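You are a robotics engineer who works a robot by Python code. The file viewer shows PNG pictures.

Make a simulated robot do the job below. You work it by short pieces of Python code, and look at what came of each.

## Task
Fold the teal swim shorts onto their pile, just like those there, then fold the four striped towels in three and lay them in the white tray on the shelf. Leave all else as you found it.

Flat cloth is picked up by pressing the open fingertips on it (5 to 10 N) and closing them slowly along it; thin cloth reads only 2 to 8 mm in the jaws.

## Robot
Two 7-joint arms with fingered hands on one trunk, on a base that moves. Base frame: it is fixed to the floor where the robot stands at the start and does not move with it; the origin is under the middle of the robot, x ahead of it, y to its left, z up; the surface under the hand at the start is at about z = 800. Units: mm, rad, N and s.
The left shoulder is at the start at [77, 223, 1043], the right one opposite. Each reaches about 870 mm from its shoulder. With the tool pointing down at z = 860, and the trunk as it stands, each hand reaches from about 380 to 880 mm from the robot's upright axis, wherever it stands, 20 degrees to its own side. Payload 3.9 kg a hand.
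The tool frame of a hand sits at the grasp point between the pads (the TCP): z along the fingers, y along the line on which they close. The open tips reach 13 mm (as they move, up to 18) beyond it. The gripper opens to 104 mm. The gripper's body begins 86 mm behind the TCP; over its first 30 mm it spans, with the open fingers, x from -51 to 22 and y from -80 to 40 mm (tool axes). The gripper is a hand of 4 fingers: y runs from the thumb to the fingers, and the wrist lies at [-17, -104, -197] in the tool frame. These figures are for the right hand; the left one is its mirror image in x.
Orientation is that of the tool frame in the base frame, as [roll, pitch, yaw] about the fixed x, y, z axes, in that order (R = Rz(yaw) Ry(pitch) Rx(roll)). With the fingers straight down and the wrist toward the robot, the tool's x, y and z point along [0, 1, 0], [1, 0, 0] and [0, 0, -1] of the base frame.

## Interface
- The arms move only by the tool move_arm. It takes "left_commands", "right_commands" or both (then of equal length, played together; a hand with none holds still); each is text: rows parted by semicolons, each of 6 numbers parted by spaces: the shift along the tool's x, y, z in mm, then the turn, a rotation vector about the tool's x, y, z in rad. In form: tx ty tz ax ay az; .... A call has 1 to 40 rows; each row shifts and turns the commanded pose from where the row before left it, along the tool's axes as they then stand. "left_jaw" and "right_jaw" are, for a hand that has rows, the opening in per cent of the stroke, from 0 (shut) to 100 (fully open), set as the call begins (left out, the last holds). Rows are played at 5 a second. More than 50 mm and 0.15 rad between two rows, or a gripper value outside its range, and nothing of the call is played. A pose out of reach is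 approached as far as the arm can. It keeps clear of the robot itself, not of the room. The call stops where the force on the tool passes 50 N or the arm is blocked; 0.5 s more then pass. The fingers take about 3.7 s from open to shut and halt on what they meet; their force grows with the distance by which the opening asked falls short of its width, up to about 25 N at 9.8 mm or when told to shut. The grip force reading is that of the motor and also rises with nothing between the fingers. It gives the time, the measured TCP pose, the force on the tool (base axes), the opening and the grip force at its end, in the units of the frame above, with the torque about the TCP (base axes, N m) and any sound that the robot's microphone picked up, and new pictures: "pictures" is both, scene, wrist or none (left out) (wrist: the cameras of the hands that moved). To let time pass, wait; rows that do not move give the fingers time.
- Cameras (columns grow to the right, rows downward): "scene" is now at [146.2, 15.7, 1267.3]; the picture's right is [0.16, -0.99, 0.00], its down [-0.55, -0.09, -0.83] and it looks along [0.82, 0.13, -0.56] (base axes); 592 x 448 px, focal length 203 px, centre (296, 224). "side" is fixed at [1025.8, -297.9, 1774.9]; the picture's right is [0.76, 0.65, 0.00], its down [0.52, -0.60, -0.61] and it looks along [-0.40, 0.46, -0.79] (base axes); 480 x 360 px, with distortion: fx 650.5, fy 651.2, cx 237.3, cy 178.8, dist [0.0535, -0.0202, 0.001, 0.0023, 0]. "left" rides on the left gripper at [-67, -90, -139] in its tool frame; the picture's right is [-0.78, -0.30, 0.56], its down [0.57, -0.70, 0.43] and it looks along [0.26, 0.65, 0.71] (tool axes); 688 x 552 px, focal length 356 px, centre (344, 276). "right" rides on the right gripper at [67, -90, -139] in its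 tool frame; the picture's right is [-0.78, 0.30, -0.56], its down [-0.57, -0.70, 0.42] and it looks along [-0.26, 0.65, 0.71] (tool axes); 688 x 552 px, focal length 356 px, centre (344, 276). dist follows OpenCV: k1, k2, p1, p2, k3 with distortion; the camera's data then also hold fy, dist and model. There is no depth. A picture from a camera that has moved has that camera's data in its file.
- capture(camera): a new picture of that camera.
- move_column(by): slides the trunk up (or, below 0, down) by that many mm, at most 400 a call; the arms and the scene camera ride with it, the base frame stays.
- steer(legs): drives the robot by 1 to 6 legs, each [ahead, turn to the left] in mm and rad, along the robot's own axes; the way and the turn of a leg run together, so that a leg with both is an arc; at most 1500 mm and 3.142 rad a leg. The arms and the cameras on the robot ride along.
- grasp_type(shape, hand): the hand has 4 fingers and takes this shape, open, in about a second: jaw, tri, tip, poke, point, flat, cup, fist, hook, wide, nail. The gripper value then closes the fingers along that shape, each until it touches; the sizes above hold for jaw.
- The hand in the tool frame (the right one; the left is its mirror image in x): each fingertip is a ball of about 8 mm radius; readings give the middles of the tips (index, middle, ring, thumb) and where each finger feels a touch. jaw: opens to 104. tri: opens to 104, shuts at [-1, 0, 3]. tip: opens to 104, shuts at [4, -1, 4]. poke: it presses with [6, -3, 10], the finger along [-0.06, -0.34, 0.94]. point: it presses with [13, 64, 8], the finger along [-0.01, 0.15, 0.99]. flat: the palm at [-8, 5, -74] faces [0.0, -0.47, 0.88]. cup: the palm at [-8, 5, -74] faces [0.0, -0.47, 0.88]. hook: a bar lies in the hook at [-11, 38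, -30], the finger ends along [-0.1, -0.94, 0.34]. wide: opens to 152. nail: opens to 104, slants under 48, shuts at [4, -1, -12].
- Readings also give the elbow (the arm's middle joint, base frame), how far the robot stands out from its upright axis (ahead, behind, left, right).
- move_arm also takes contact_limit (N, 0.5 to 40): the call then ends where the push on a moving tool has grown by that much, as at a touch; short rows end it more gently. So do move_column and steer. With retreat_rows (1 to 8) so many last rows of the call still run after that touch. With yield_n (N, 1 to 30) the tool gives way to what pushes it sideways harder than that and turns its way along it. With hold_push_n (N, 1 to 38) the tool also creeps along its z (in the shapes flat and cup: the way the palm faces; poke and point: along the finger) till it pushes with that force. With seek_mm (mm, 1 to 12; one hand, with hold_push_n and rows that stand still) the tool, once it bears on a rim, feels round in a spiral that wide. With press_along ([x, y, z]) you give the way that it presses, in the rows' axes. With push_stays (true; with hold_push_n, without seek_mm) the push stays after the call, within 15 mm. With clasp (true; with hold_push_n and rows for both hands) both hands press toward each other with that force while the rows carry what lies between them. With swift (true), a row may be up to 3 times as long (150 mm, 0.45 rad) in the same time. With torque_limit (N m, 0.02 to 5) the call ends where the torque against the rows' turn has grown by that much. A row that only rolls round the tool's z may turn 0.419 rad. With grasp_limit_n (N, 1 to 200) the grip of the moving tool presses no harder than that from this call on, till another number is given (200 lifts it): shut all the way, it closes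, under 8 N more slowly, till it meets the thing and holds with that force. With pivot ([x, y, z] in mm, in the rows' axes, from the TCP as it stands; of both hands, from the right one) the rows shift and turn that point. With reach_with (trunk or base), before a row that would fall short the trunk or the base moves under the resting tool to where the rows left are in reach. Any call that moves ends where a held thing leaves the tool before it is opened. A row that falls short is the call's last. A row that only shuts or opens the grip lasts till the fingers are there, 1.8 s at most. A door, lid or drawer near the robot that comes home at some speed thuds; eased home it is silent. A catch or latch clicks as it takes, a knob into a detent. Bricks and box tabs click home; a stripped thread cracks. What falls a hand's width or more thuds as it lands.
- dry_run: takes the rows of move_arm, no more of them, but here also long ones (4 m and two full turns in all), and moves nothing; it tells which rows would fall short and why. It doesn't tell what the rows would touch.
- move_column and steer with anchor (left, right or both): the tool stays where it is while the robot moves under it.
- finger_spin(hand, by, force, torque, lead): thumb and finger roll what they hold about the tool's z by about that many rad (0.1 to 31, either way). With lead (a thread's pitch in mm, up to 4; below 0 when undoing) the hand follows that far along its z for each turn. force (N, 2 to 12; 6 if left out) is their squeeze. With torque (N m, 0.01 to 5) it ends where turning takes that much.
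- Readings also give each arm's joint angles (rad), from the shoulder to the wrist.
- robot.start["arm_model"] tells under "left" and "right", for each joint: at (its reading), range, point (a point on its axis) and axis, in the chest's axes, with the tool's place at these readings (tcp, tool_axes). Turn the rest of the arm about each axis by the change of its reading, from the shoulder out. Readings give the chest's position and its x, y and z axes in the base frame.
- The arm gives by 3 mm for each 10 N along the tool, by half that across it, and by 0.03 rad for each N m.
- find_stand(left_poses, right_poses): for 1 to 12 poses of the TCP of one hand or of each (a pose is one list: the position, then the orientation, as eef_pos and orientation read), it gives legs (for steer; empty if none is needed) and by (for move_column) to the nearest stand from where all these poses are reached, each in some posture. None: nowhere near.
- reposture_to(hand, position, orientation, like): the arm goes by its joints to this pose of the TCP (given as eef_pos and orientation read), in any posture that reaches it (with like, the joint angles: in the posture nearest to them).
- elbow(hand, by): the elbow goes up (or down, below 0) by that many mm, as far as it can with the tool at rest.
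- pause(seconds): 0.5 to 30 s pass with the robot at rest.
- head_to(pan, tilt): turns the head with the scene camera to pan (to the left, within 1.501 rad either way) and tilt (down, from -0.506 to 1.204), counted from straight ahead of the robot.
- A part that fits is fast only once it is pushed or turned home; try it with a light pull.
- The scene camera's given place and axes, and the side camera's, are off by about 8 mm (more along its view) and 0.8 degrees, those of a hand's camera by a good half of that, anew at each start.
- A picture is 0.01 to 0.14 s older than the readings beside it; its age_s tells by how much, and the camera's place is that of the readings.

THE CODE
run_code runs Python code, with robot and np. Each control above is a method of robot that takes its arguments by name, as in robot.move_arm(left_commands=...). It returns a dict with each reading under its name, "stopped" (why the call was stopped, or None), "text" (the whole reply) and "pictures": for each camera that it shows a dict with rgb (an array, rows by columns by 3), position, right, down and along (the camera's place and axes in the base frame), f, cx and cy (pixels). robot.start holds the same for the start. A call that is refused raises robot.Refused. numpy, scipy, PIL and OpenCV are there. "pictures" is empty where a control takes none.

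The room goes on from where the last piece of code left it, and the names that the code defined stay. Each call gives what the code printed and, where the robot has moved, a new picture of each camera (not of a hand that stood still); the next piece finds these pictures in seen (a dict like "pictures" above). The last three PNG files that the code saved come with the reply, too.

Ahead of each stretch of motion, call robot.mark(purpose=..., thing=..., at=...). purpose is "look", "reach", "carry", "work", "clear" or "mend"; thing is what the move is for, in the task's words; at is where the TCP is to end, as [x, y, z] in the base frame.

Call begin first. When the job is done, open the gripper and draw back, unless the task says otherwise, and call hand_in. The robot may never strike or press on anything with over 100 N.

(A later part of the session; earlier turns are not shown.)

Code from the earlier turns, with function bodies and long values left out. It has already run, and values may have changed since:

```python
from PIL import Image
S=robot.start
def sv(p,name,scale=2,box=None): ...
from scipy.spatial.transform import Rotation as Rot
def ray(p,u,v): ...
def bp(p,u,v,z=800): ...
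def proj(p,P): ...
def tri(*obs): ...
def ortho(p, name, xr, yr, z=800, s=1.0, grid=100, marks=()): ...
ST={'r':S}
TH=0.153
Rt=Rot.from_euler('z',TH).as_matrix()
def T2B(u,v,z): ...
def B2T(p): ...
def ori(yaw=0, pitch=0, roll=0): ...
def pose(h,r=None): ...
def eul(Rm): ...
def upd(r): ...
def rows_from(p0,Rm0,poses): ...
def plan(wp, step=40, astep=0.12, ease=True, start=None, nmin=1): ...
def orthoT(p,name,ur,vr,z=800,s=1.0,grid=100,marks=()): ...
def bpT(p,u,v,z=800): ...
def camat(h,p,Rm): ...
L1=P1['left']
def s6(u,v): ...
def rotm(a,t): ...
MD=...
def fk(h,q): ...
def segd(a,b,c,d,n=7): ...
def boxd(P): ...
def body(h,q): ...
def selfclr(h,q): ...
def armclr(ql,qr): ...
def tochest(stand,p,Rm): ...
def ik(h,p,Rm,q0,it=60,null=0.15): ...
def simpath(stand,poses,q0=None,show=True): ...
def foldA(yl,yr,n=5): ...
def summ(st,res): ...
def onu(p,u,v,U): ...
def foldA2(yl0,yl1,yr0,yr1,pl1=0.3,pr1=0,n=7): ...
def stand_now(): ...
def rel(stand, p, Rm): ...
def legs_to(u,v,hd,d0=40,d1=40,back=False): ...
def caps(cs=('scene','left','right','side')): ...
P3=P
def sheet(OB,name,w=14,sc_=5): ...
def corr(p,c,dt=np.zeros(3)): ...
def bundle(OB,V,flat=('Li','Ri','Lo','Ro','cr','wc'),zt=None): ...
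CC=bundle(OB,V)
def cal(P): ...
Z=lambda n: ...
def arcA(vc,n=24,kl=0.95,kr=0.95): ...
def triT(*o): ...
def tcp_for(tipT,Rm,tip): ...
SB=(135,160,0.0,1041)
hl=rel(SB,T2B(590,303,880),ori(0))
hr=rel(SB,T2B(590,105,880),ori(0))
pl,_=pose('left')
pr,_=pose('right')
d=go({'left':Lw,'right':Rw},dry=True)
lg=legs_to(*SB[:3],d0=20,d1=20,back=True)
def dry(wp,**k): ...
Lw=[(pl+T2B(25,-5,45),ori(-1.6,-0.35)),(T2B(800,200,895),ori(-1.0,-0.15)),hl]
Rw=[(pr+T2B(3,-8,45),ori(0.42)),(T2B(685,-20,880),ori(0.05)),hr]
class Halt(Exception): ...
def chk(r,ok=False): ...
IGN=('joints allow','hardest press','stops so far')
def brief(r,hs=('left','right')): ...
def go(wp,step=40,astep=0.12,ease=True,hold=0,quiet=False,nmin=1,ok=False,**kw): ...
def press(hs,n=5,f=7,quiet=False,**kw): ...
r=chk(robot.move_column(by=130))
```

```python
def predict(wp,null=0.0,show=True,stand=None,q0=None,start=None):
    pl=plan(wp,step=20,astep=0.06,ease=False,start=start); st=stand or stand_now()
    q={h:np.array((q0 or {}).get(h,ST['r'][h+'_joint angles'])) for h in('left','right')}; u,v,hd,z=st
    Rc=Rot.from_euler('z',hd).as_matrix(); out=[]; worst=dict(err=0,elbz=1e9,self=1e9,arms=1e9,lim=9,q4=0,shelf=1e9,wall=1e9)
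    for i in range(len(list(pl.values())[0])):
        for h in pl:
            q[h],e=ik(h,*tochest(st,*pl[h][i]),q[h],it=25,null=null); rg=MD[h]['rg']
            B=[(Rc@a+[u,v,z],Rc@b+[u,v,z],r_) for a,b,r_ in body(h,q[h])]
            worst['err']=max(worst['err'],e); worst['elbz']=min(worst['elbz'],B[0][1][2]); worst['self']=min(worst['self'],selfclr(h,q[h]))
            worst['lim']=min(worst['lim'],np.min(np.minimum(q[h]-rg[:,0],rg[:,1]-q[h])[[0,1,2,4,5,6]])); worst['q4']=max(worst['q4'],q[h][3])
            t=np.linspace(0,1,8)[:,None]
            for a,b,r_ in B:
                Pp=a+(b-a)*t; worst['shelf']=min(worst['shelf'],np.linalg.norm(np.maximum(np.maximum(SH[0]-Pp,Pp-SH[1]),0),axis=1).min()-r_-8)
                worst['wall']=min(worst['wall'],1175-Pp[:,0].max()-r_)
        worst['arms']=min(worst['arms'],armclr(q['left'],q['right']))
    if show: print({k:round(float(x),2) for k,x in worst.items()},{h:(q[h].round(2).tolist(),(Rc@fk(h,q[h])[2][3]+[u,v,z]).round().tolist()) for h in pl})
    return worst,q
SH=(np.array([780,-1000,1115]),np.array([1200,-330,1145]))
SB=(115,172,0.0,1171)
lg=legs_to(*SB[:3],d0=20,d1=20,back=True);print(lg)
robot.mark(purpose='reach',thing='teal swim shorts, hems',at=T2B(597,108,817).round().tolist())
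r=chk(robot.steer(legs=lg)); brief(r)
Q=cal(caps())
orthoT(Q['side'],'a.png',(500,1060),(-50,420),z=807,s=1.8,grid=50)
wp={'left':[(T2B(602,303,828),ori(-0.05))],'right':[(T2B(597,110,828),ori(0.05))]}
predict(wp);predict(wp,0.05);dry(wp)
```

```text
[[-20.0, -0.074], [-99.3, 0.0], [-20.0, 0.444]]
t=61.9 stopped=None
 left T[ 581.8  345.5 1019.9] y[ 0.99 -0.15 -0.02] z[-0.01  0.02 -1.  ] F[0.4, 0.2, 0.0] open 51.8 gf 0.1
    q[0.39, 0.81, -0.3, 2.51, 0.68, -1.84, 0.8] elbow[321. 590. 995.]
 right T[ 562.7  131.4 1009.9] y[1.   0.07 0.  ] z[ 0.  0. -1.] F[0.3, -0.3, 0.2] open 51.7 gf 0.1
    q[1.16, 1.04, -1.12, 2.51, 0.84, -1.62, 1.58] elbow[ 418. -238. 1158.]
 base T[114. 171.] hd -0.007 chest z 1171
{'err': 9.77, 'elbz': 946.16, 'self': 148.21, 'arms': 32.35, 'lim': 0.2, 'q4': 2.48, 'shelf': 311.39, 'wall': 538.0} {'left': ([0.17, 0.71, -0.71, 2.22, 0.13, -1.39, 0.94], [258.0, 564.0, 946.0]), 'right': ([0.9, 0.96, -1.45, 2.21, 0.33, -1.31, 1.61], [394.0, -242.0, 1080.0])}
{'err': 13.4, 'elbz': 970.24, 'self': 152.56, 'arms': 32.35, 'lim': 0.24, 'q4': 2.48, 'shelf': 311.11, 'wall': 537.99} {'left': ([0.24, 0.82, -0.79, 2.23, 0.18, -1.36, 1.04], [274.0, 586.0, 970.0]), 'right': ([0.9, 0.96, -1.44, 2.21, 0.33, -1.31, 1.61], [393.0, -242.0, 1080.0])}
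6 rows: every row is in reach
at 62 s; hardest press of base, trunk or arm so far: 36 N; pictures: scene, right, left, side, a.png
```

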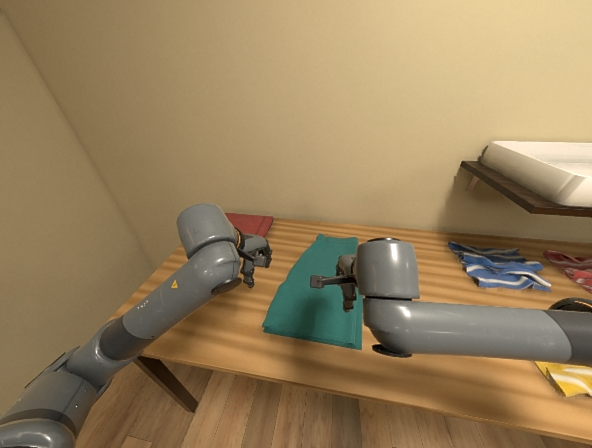

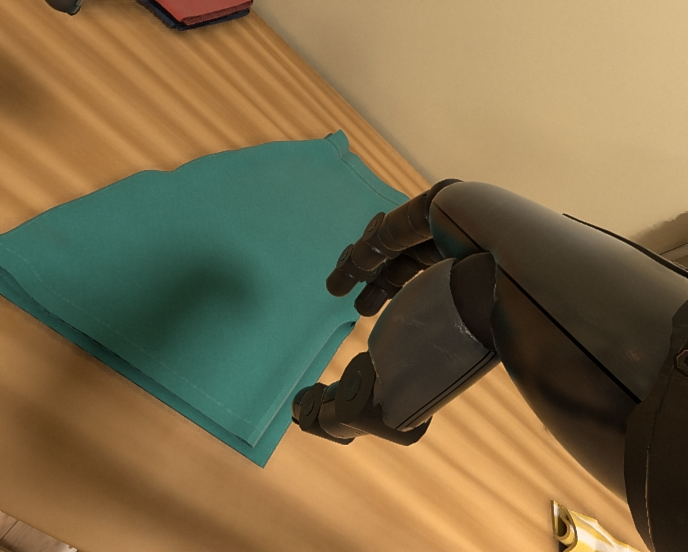

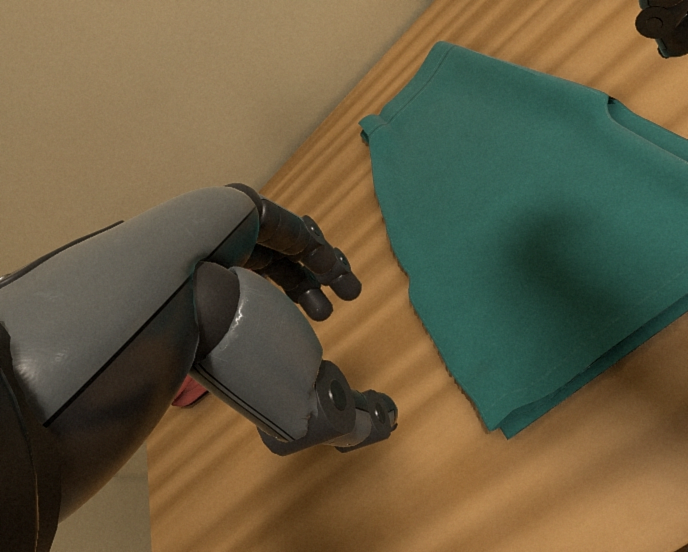

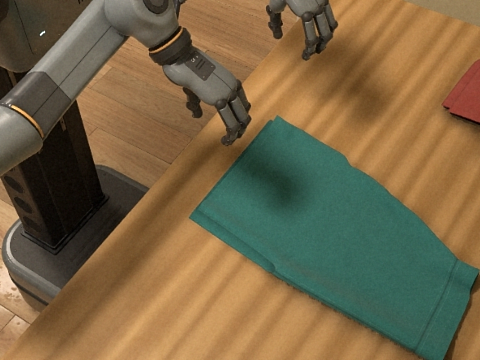

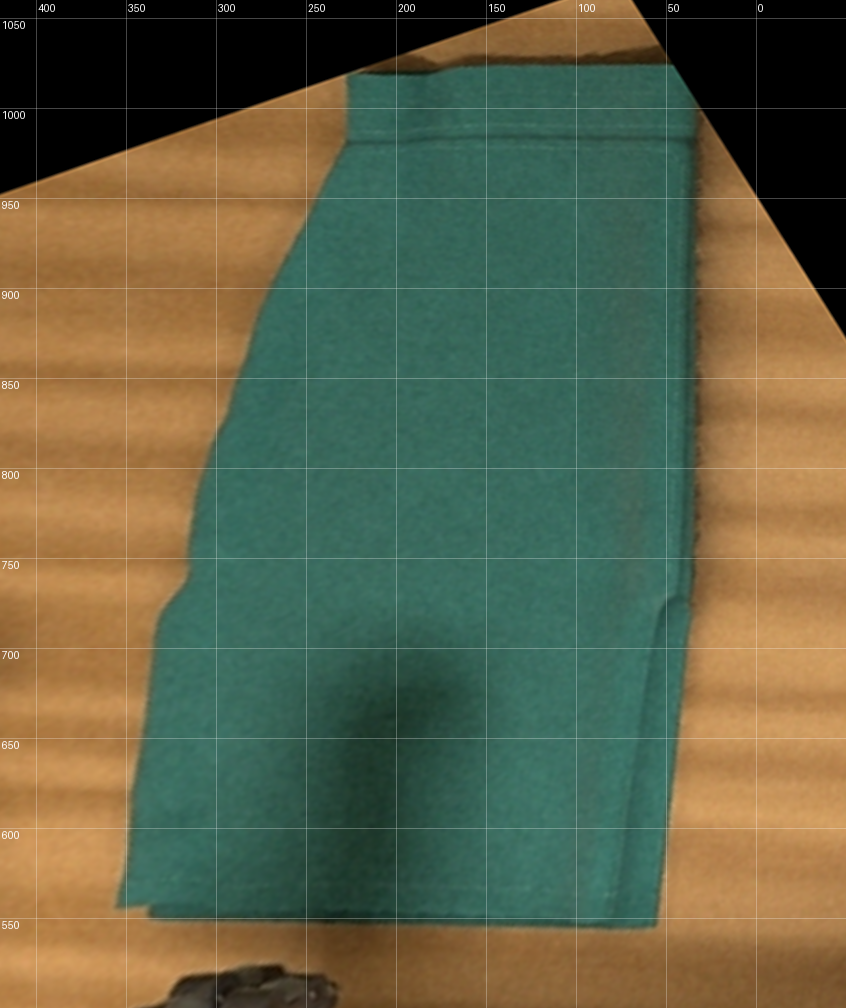

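```python
wp={'left':[(T2B(600,305,828),ori(-0.05))],'right':[(T2B(595,108,828),ori(0.05))]}
r=go(wp,quiet=True)
r=press(['left','right'],7,7)
robot.mark(purpose='work',thing='teal swim shorts: pinch the hems',at=pose('right')[0].round().tolist())
r=press(['left','right'],10,7,left_jaw=0,right_jaw=0)
print(r['left_fingertips'],r['right_fingertips'])
Q=cal(caps())
A=Image.fromarray(Q['left']['rgb']).crop((270,260,470,460)).resize((700,700),Image.LANCZOS);B=Image.fromarray(Q['right']['rgb']).crop((218,260,418,460)).resize((700,700),Image.LANCZOS)
I=Image.new('RGB',(1400,700));I.paste(A,(0,0));I.paste(B,(700,0));I.save('b.png')
orthoT(Q['side'],'a.png',(480,1060),(-50,420),z=807,s=1.5,grid=50)
```

```text
t=65.6 stopped=None
 left T[599.8 304.6 817.3] y[ 1.   -0.05  0.01] z[ 0.01 -0.   -1.  ] F[0.5, 1.2, 7.6] open 51.9 gf 0.0
    q[0.16, 0.72, -0.74, 2.2, 0.11, -1.36, 0.96] elbow[257. 571. 947.]
 right T[595.3 107.8 818. ] y[1.   0.05 0.  ] z[ 0. -0. -1.] F[0.6, -1.4, 8.9] open 52.4 gf 0.0
    q[0.88, 0.96, -1.46, 2.2, 0.3, -1.3, 1.61] elbow[ 390. -241. 1076.]
 base T[114. 171.] hd -0.007 chest z 1170
   left_mean force : [0.37, 0.6, 3.61]
   right_mean force : [0.18, -0.49, 3.73]
t=70.2 stopped=None
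 left T[600.5 303.8 819.5] y[ 1.   -0.05  0.01] z[ 0.01 -0.   -1.  ] F[3.2, -0.7, 6.7] open 0.0 gf 24.4
    q[0.17, 0.72, -0.74, 2.21, 0.11, -1.36, 0.96] elbow[257. 571. 947.]
 right T[594.5 109.4 819.3] y[1.   0.05 0.  ] z[ 0.  0. -1.] F[-0.3, 0.9, 7.2] open 0.0 gf 24.9
    q[0.88, 0.96, -1.45, 2.21, 0.3, -1.3, 1.61] elbow[ 390. -241. 1076.]
 base T[114. 171.] hd -0.007 chest z 1170
   left_mean force : [2.95, -1.05, 7.32]
   right_mean force : [-0.16, 1.36, 7.14]
[[-7.7, 4.5, 4.0], [11.1, 4.0, 4.5], [28.8, 0.0, 1.1], [0.3, -15.6, 3.5]] [[6.6, 4.2, 4.4], [-12.1, 4.2, 5.6], [-28.5, 0.4, 1.6], [0.3, -14.1, 2.7]]
at 70 s; hardest press of base, trunk or arm so far: 36 N; pictures: scene, right, left, side, b.png, a.png
```

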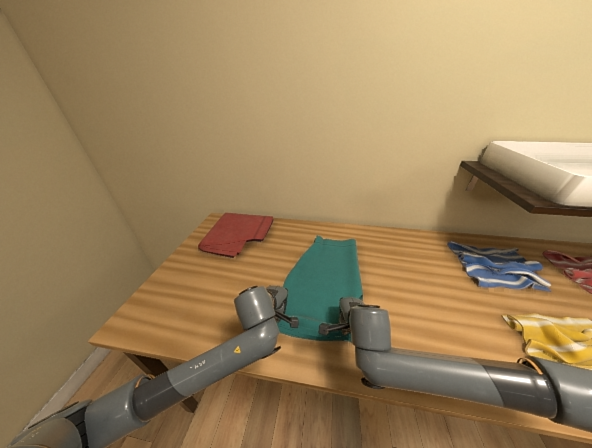

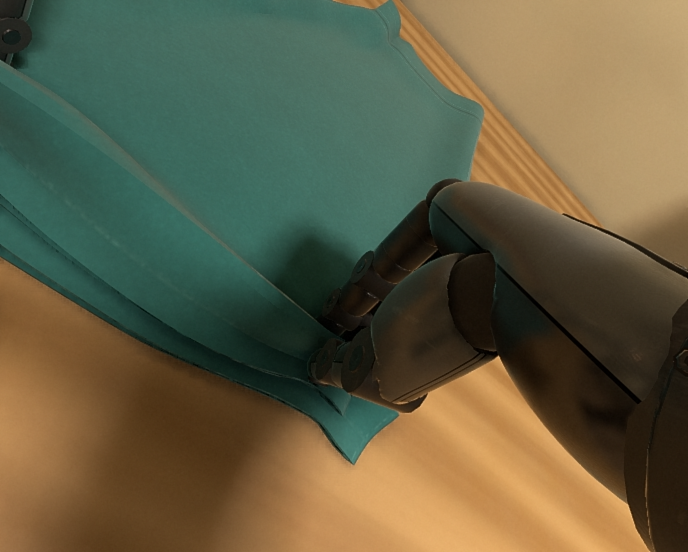

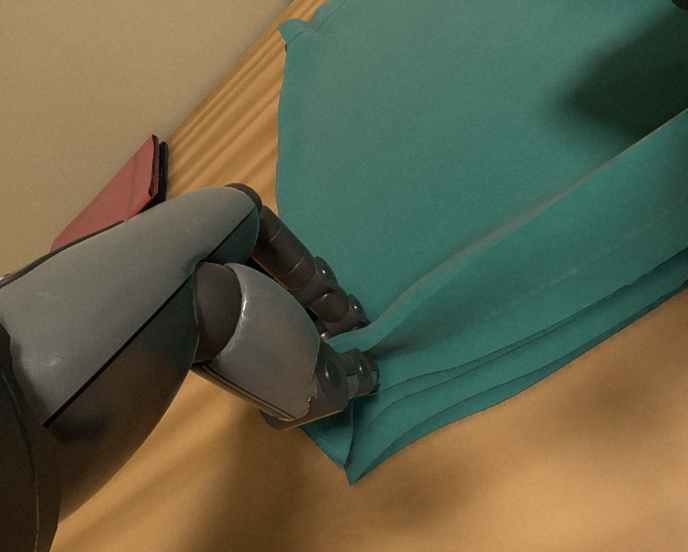

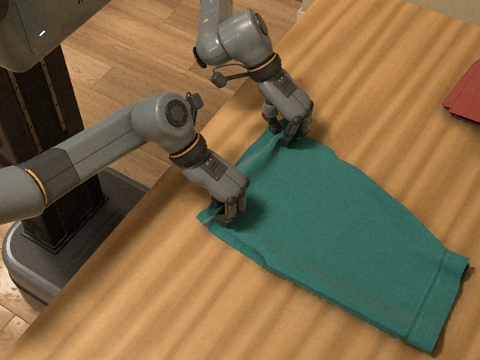

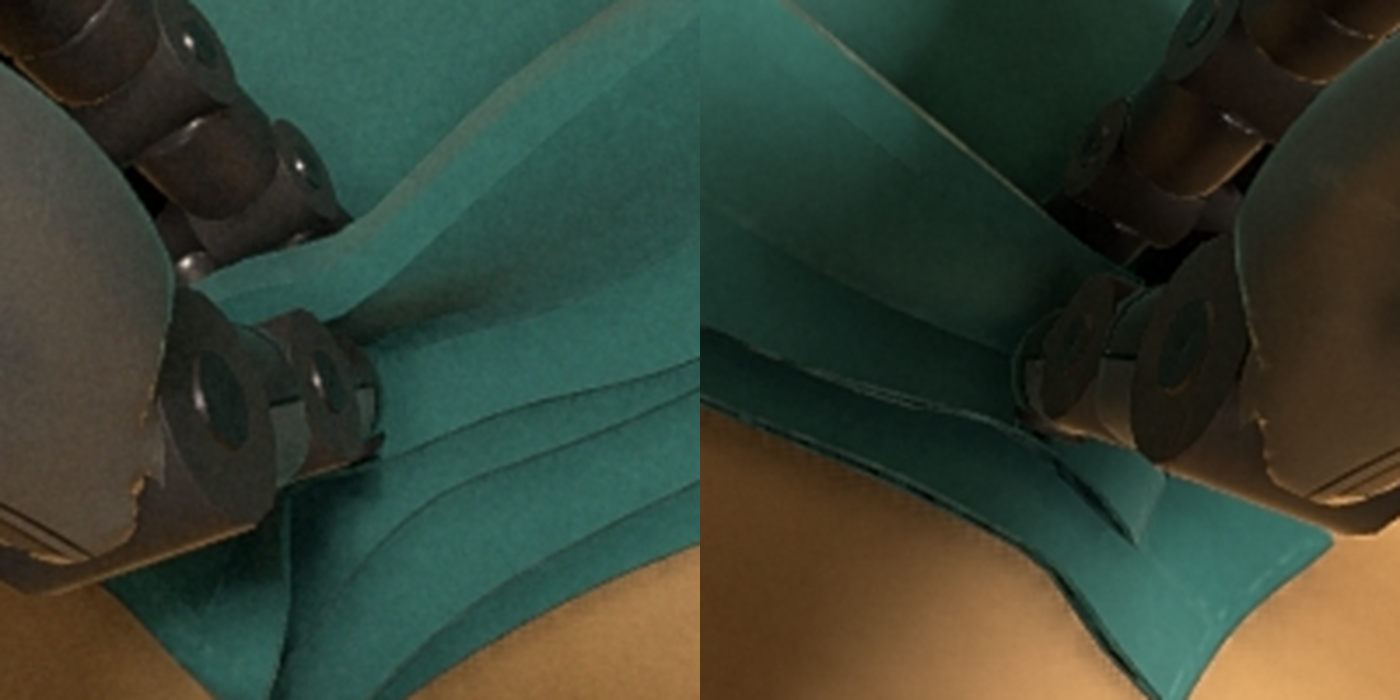

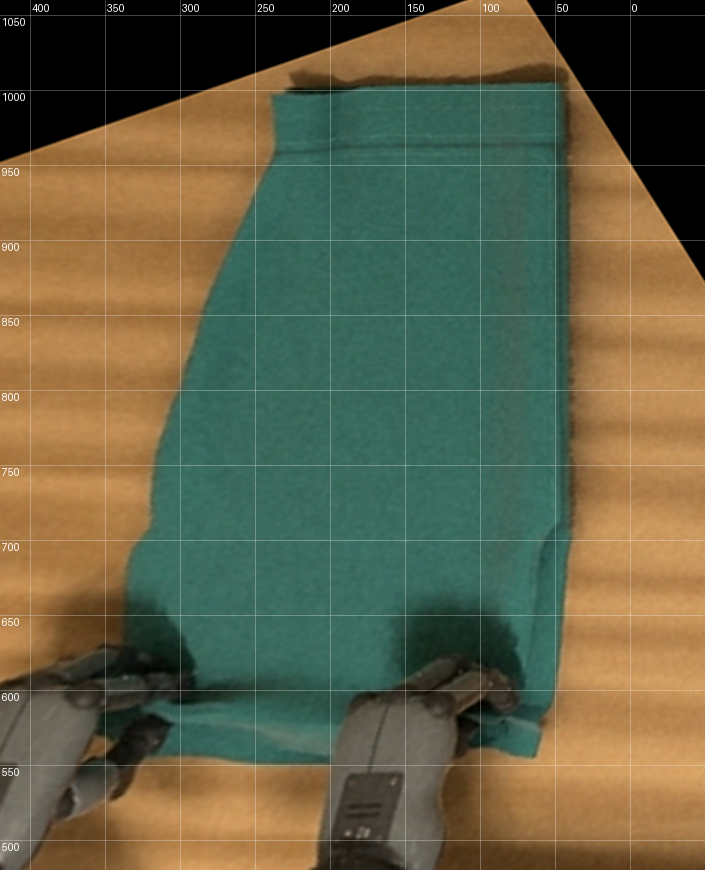

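```python
pL=B2T(pose('left')[0]);pR=B2T(pose('right')[0]); uc=732
def arcB(n=12):
    L=[];Rr=[]
    for s in np.linspace(0,1,n+1)[1:]:
        a=s*np.pi
        for lst,p,y in((L,pL,-0.05),(Rr,pR,0.05)):
            rad=uc-p[0]; lst.append((T2B(uc-rad*np.cos(a),p[1],p[2]+0.88*rad*np.sin(a)+28*s),ori(y,-0.15*s)))
    return {'left':L,'right':Rr}
B_=arcB(); predict(B_); dry(B_)
robot.mark(purpose='work',thing='teal swim shorts: fold the legs across',at=B_['right'][-1][0].round().tolist())
r=go({h:B_[h][:6] for h in B_},step=25)
```

```text
{'err': 0.0, 'elbz': 950.99, 'self': 103.37, 'arms': 31.71, 'lim': 0.37, 'q4': 2.26, 'shelf': 283.18, 'wall': 270.51} {'left': ([0.99, 0.38, -0.7, 0.97, 0.63, -1.18, 0.55], [458.0, 434.0, 1046.0]), 'right': ([1.29, 0.36, -1.3, 0.84, 1.07, -0.99, 0.79], [483.0, -62.0, 1111.0])}
12 rows: every row is in reach
t=72.7 stopped=None
 left T[732.8 304.6 944.9] y[ 1.   -0.04 -0.09] z[-0.09  0.01 -1.  ] F[0.5, -2.0, -0.6] open 0.0 gf 24.9
    q[0.68, 0.6, -0.56, 1.86, 0.53, -1.61, 0.77] elbow[ 396.  521. 1002.]
 right T[732.5 108.7 950.9] y[ 1.    0.05 -0.07] z[-0.07 -0.01 -1.  ] F[0.1, 1.9, -0.2] open 0.0 gf 25.2
    q[1.21, 0.89, -1.21, 1.87, 0.89, -1.31, 1.24] elbow[ 445. -201. 1146.]
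 base T[114. 171.] hd -0.007 chest z 1171
at 73 s; hardest press of base, trunk or arm so far: 36 N; pictures: scene, right, left, side
```

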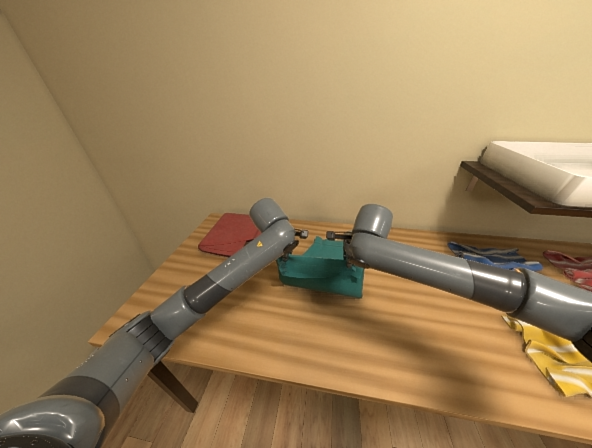

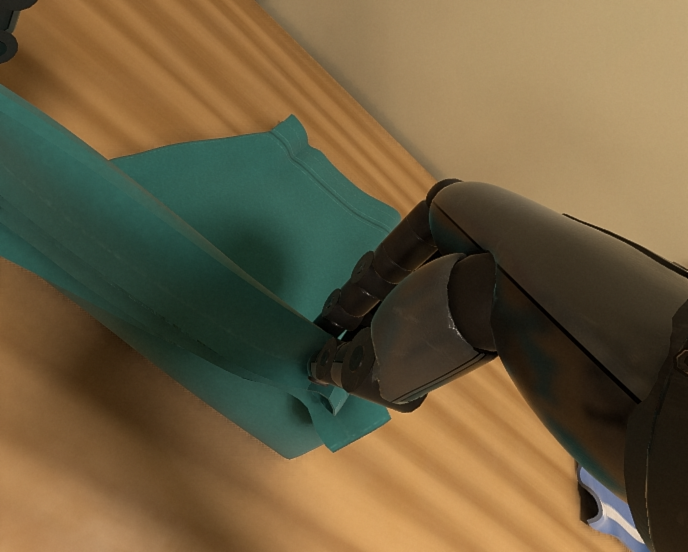

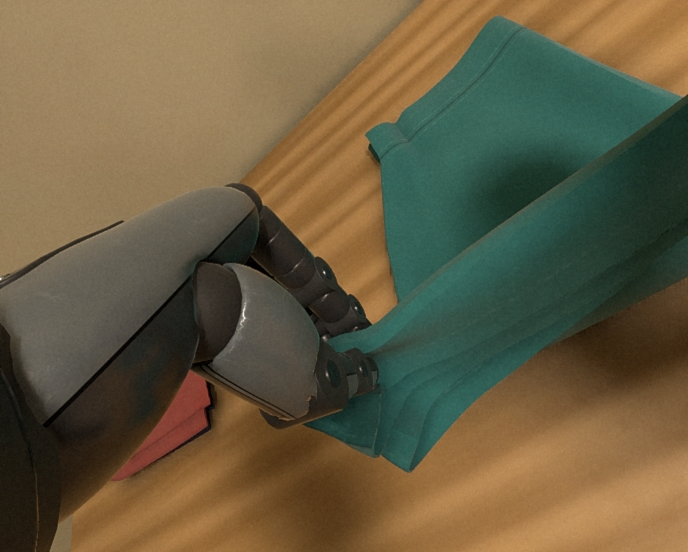

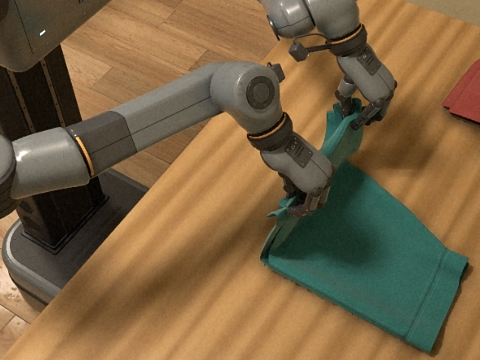

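```python
r=go({h:B_[h][6:] for h in B_},step=25)
Q=cal(caps())
orthoT(Q['side'],'a.png',(650,1060),(-50,420),z=815,s=2,grid=50)
```

```text
t=75.3 stopped=None
 left T[863.9 304.3 846.4] y[ 0.99 -0.05 -0.14] z[-0.14  0.01 -0.99] F[1.0, -0.6, -0.2] open 0.0 gf 24.3
    q[0.98, 0.36, -0.68, 0.97, 0.6, -1.19, 0.55] elbow[ 457.  434. 1043.]
 right T[869.3 109.8 846.2] y[ 0.99  0.05 -0.15] z[-0.15 -0.   -0.99] F[0.3, 0.8, 0.7] open 0.0 gf 24.7
    q[1.28, 0.38, -1.29, 0.85, 1.07, -0.99, 0.79] elbow[ 483.  -62. 1111.]
 base T[114. 171.] hd -0.007 chest z 1171
at 75 s; hardest press of base, trunk or arm so far: 36 N; pictures: scene, right, left, side, a.png
```

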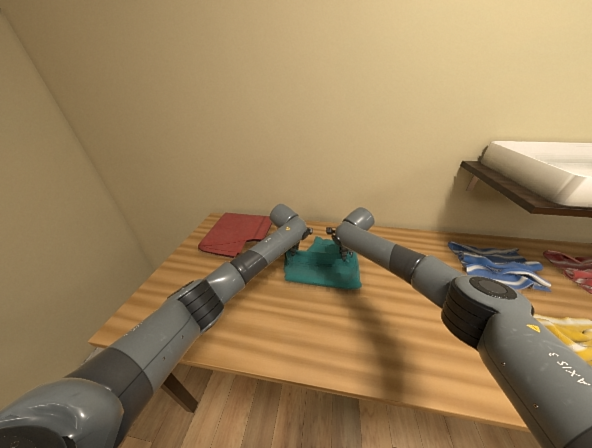

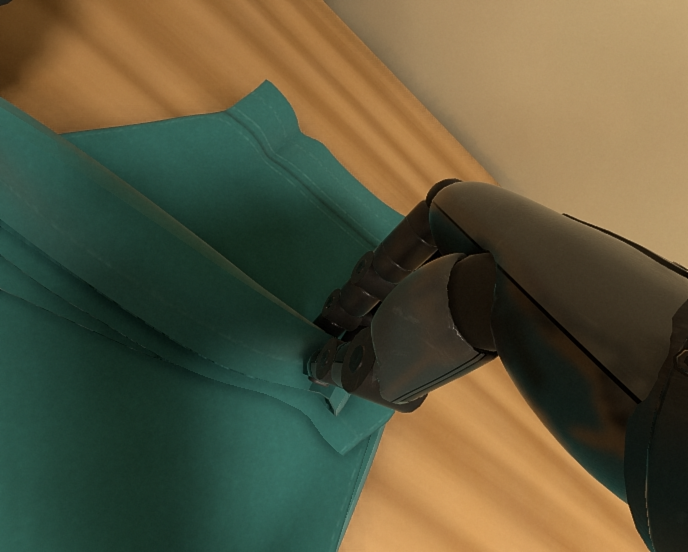

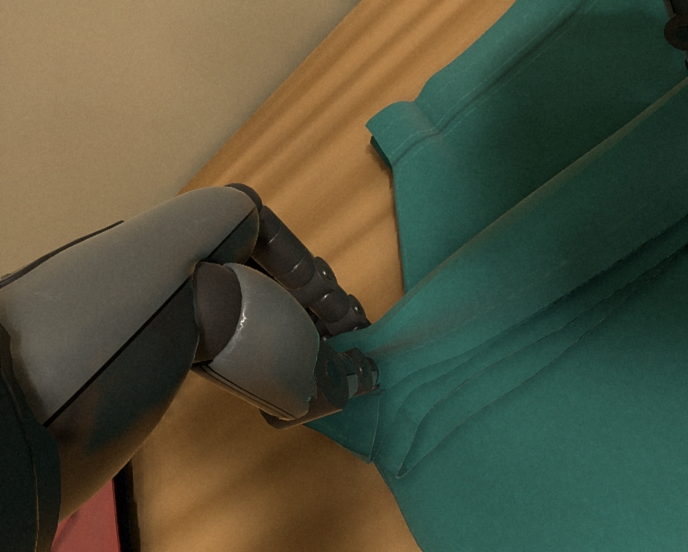

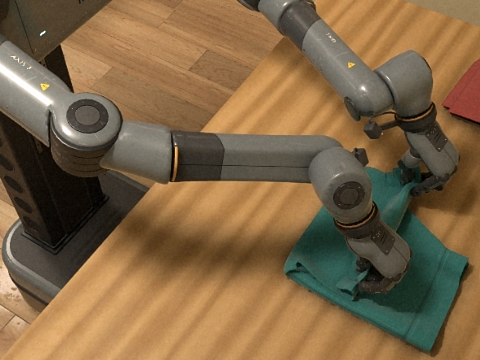

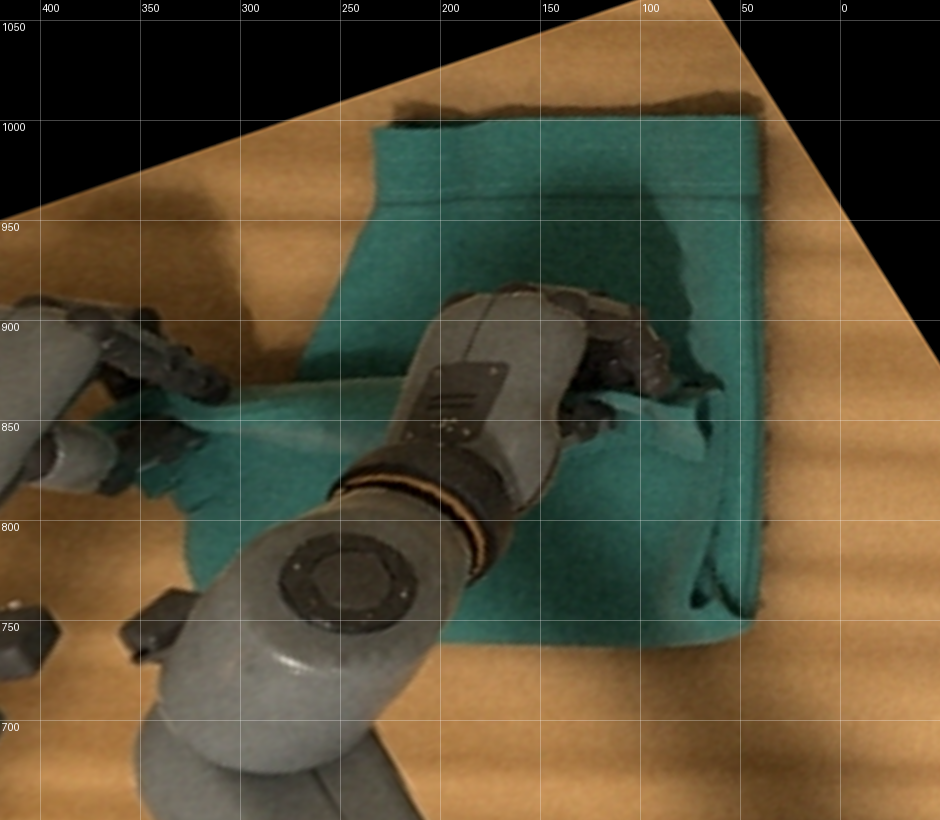

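```python
robot.mark(purpose='clear',thing='teal swim shorts',at=T2B(750,95,880).round().tolist())
r=go({'left':[(T2B(872,304,850),ori(-0.05,-0.12))],'right':[(T2B(876,109,850),ori(0.05,-0.12))]},nmin=6,ease=False,left_jaw=40,right_jaw=40,quiet=True)
robot.mark(purpose='reach',thing='teal swim shorts, cross fold',at=T2B(742,95,820).round().tolist())
r=go({'left':[(T2B(868,303,895),ori(-0.05,-0.08)),(T2B(745,290,880),ori(-0.08))],'right':[(T2B(872,106,895),ori(0.05,-0.08)),(T2B(745,95,880),ori(0.08))]})
Q=cal(caps())
orthoT(Q['scene'],'a.png',(650,1200),(-50,800),z=822,s=1.6,grid=50)
Lc=corr(L1,CC['left']); r3=corr(P3['right'],CC['right']); s3=corr(P3['scene'],CC['scene'])
for n,a,b in [('waist far',(642,77.5),(553,184)),('waist near',(683,194),(499,122)),('fold near',(402,313),(472,62))]:
    triT((Lc,*a),(r3,*b))
sv(r3,'b.png',7,(440,50,570,200))
```

```text
t=78.7 stopped=None
 left T[744.9 290.1 880.8] y[ 1.   -0.08  0.  ] z[ 0. -0. -1.] F[0.8, 0.2, 0.1] open 40.7 gf 0.0
    q[0.58, 0.57, -0.65, 1.8, 0.38, -1.39, 0.79] elbow[374. 518. 978.]
 right T[745.3  94.  880.9] y[ 1.    0.08 -0.  ] z[-0. -0. -1.] F[0.1, -0.2, 0.3] open 41.4 gf 0.1
    q[1.08, 0.87, -1.28, 1.82, 0.67, -1.14, 1.26] elbow[ 431. -208. 1111.]
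 base T[114. 171.] hd -0.007 chest z 1171
[1139.  468.  821.] [array([-0. ,  6.6]), array([ 3.3, -0.3])]
[918. 472. 839.] [array([-0.2, 15.9]), array([6.2, 0.1])]
[865. 741. 816.] [array([-0.3,  3.4]), array([1.6, 0.5])]
at 79 s; hardest press of base, trunk or arm so far: 36 N; pictures: scene, right, left, side, a.png, b.png
```

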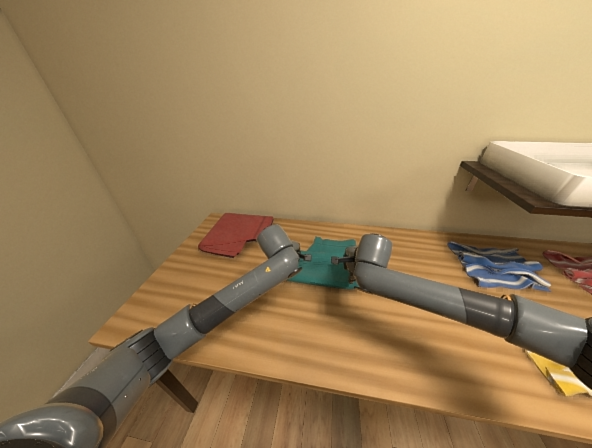

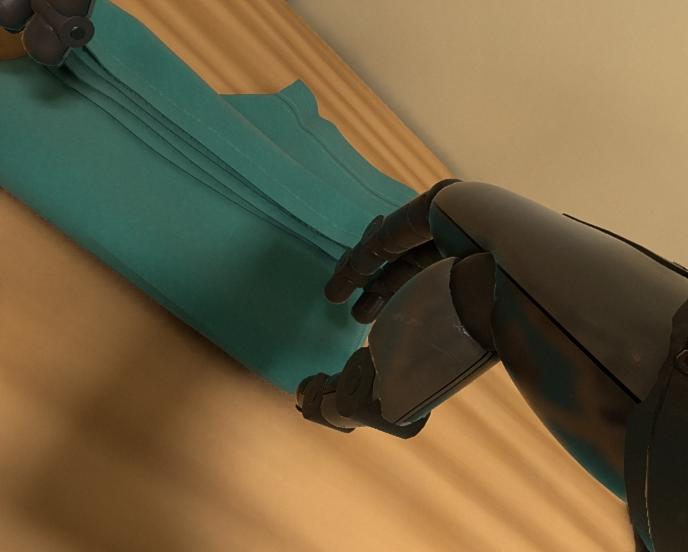

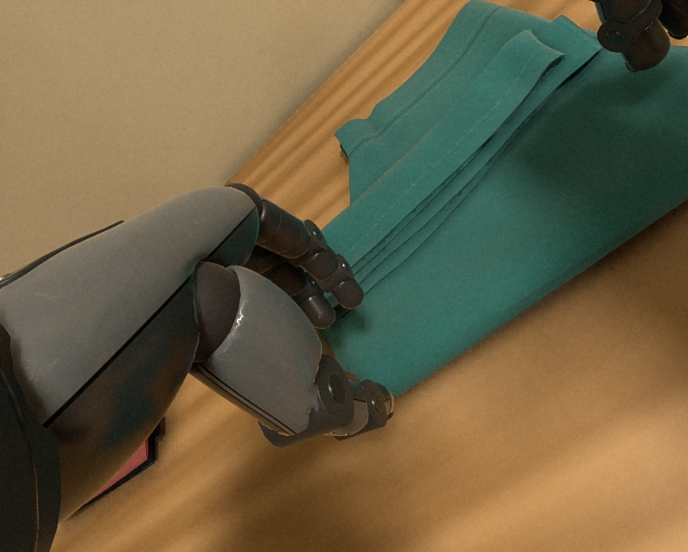

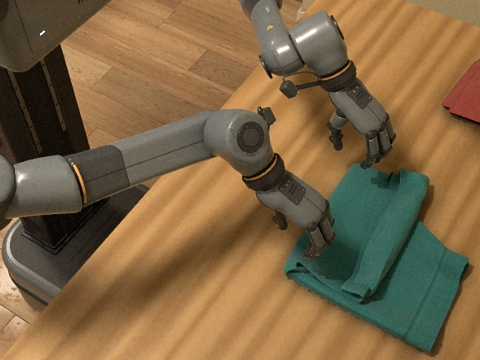

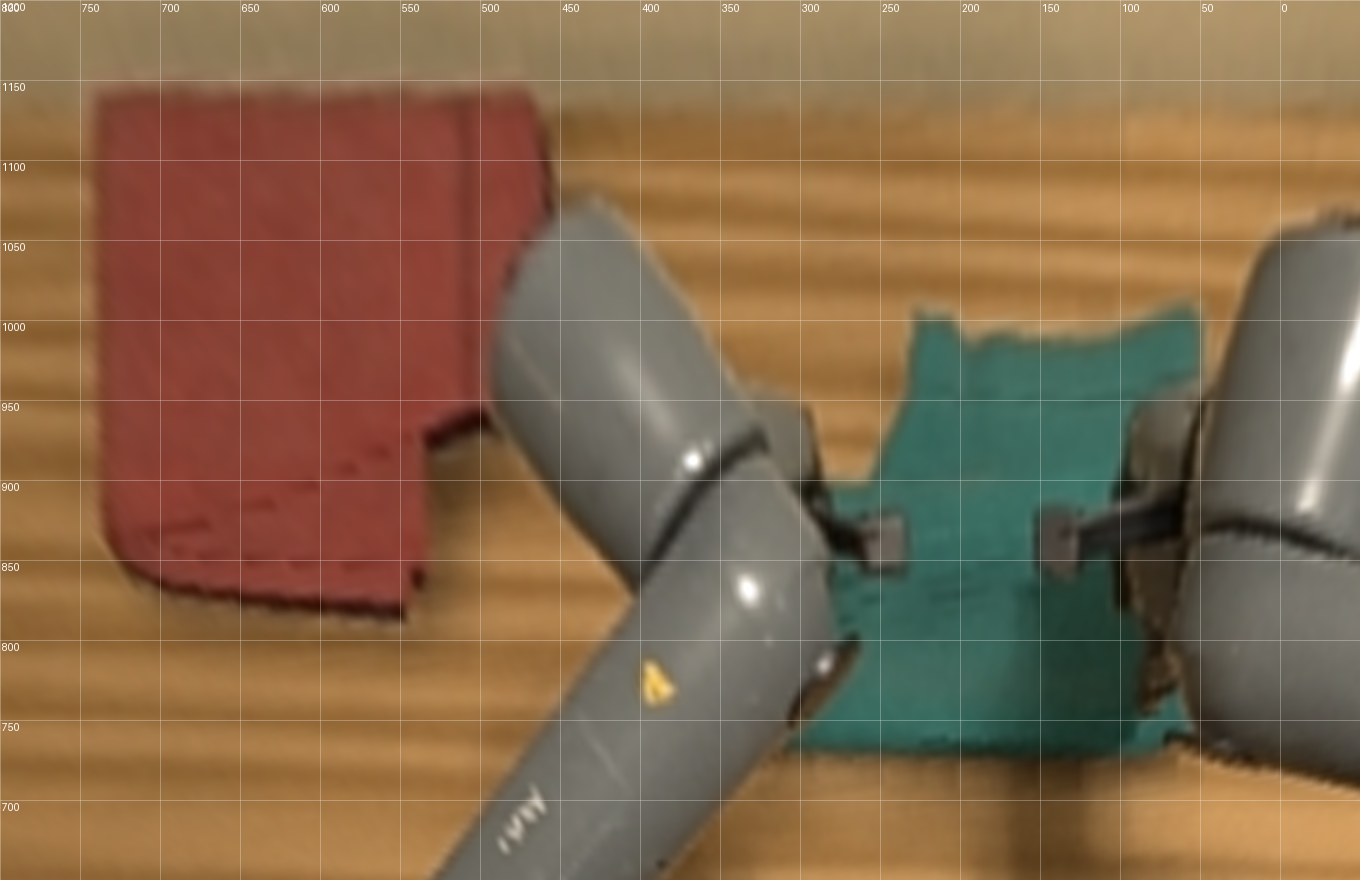

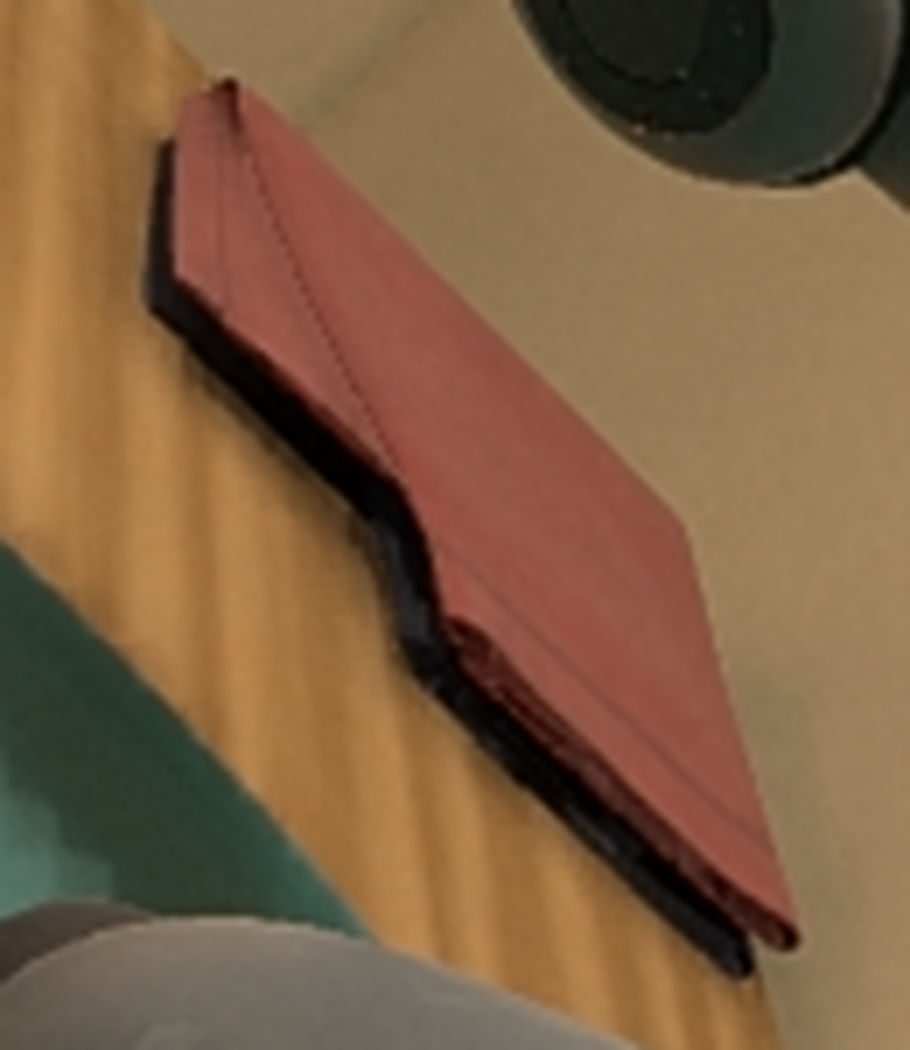

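```python
for n,a,b in [('waist far',(642,77.5),(553.5,182)),('waist near',(683,194),(503.5,138.2)),('fold far',(430,165),(537.5,124.6)),('fold near',(402,313),(473,61.2))]:
    print(n,end=' ');triT((Lc,*a),(r3,*b))
A=orthoT(Q['left'],None,(690,900),(30,380),z=815,s=2.2,grid=20);B=orthoT(Q['right'],None,(690,900),(30,380),z=815,s=2.2,grid=20);C=orthoT(Q['side'],None,(690,900),(30,380),z=815,s=2.2,grid=20)
I=Image.new('RGB',(A.width*2,A.height*2));I.paste(A,(0,0));I.paste(B,(A.width,0));I.paste(C,(0,A.height));I.save('a.png')
def layC(yl,yr,rl,rr,p0=0,p1=0,n=4):
    L=[];Rr=[]
    for s in np.linspace(0,1,n):
        v=490+240*s; z=1095-243*s
        L.append((T2B(897,v,z),ori(yl,p0+(p1-p0)*s,rl))); Rr.append((T2B(1092,v,z),ori(yr,p0+(p1-p0)*s,rr)))
    return {'left':L,'right':Rr}
print((Rt.T@ori(1.57,0,0.3)[:,2]).round(2))
q0={h:np.array(ST['r'][h+'_joint angles']) for h in('left','right')}
for st in [(330,430,0.6,1171),(350,400,0.7,1171),(330,430,0.8,1171),(300,450,0.6,1171),(330,430,0.45,1171)]:
  for args in [(1.3,1.3,0.3,0.3),(1.2,1.4,0.45,0.45),(1.4,1.5,0.55,0.55)]:
    res,q=simpath(st,layC(*args),q0,show=False); print(args,end=' '); summ(st,res)
```

```text
waist far [1135.  469.  824.] [array([-0. ,  6.2]), array([ 3.1, -0.3])]
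waist near [949. 468. 818.] [array([-0.2,  5.7]), array([2.3, 0.1])]
fold far [1138.  737.  824.] [array([0.4, 3.2]), array([ 2. , -0.2])]
fold near [864. 739. 819.] [array([-0.3,  2.8]), array([1.3, 0.4])]
[-0.3   0.   -0.96]
(1.3, 1.3, 0.3, 0.3) (330, 430, 0.6, 1171) errL 218 errR 66 self -7 105 lim 0.03 0.52 elbow 0.06 0.22 arms 1
(1.2, 1.4, 0.45, 0.45) (330, 430, 0.6, 1171) errL 233 errR 107 self -6 102 lim 0.03 0.18 elbow 0.06 0.09 arms -26
(1.4, 1.5, 0.55, 0.55) (330, 430, 0.6, 1171) errL 244 errR 133 self -6 117 lim 0.03 0.04 elbow 0.06 0.48 arms 39
(1.3, 1.3, 0.3, 0.3) (350, 400, 0.7, 1171) errL 87 errR 45 self -4 106 lim 0.03 0.62 elbow 0.36 0.06 arms 4
(1.2, 1.4, 0.45, 0.45) (350, 400, 0.7, 1171) errL 243 errR 76 self -11 123 lim 0.03 0.37 elbow 0.10 0.46 arms 19
(1.4, 1.5, 0.55, 0.55) (350, 400, 0.7, 1171) errL 264 errR 112 self -10 112 lim 0.03 0.07 elbow 0.07 0.11 arms 64
(1.3, 1.3, 0.3, 0.3) (330, 430, 0.8, 1171) errL 304 errR 27 self -25 127 lim 0.03 0.59 elbow 0.12 0.14 arms 24
(1.2, 1.4, 0.45, 0.45) (330, 430, 0.8, 1171) errL 325 errR 65 self -25 131 lim 0.03 0.30 elbow 0.10 0.21 arms 141
(1.4, 1.5, 0.55, 0.55) (330, 430, 0.8, 1171) errL 345 errR 99 self -24 144 lim 0.03 0.03 elbow 0.08 0.53 arms 146
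(1.3, 1.3, 0.3, 0.3) (300, 450, 0.6, 1171) errL 246 errR 82 self -9 111 lim 0.03 0.32 elbow 0.06 0.27 arms 26
(1.2, 1.4, 0.45, 0.45) (300, 450, 0.6, 1171) errL 261 errR 121 self -8 128 lim 0.03 0.18 elbow 0.06 0.71 arms 50
(1.4, 1.5, 0.55, 0.55) (300, 450, 0.6, 1171) errL 271 errR 151 self -8 128 lim 0.03 0.05 elbow 0.06 0.70 arms 50
(1.3, 1.3, 0.3, 0.3) (330, 430, 0.45, 1171) errL 1020 errR 103 self -33 85 lim 0.03 0.42 elbow 0.06 0.22 arms -8
(1.2, 1.4, 0.45, 0.45) (330, 430, 0.45, 1171) errL 143 errR 139 self 3 100 lim 0.03 0.20 elbow 0.06 0.52 arms -24
(1.4, 1.5, 0.55, 0.55) (330, 430, 0.45, 1171) errL 158 errR 168 self 3 101 lim 0.03 0.08 elbow 0.06 0.52 arms -19
at 79 s; hardest press of base, trunk or arm so far: 36 N; pictures: a.png
```

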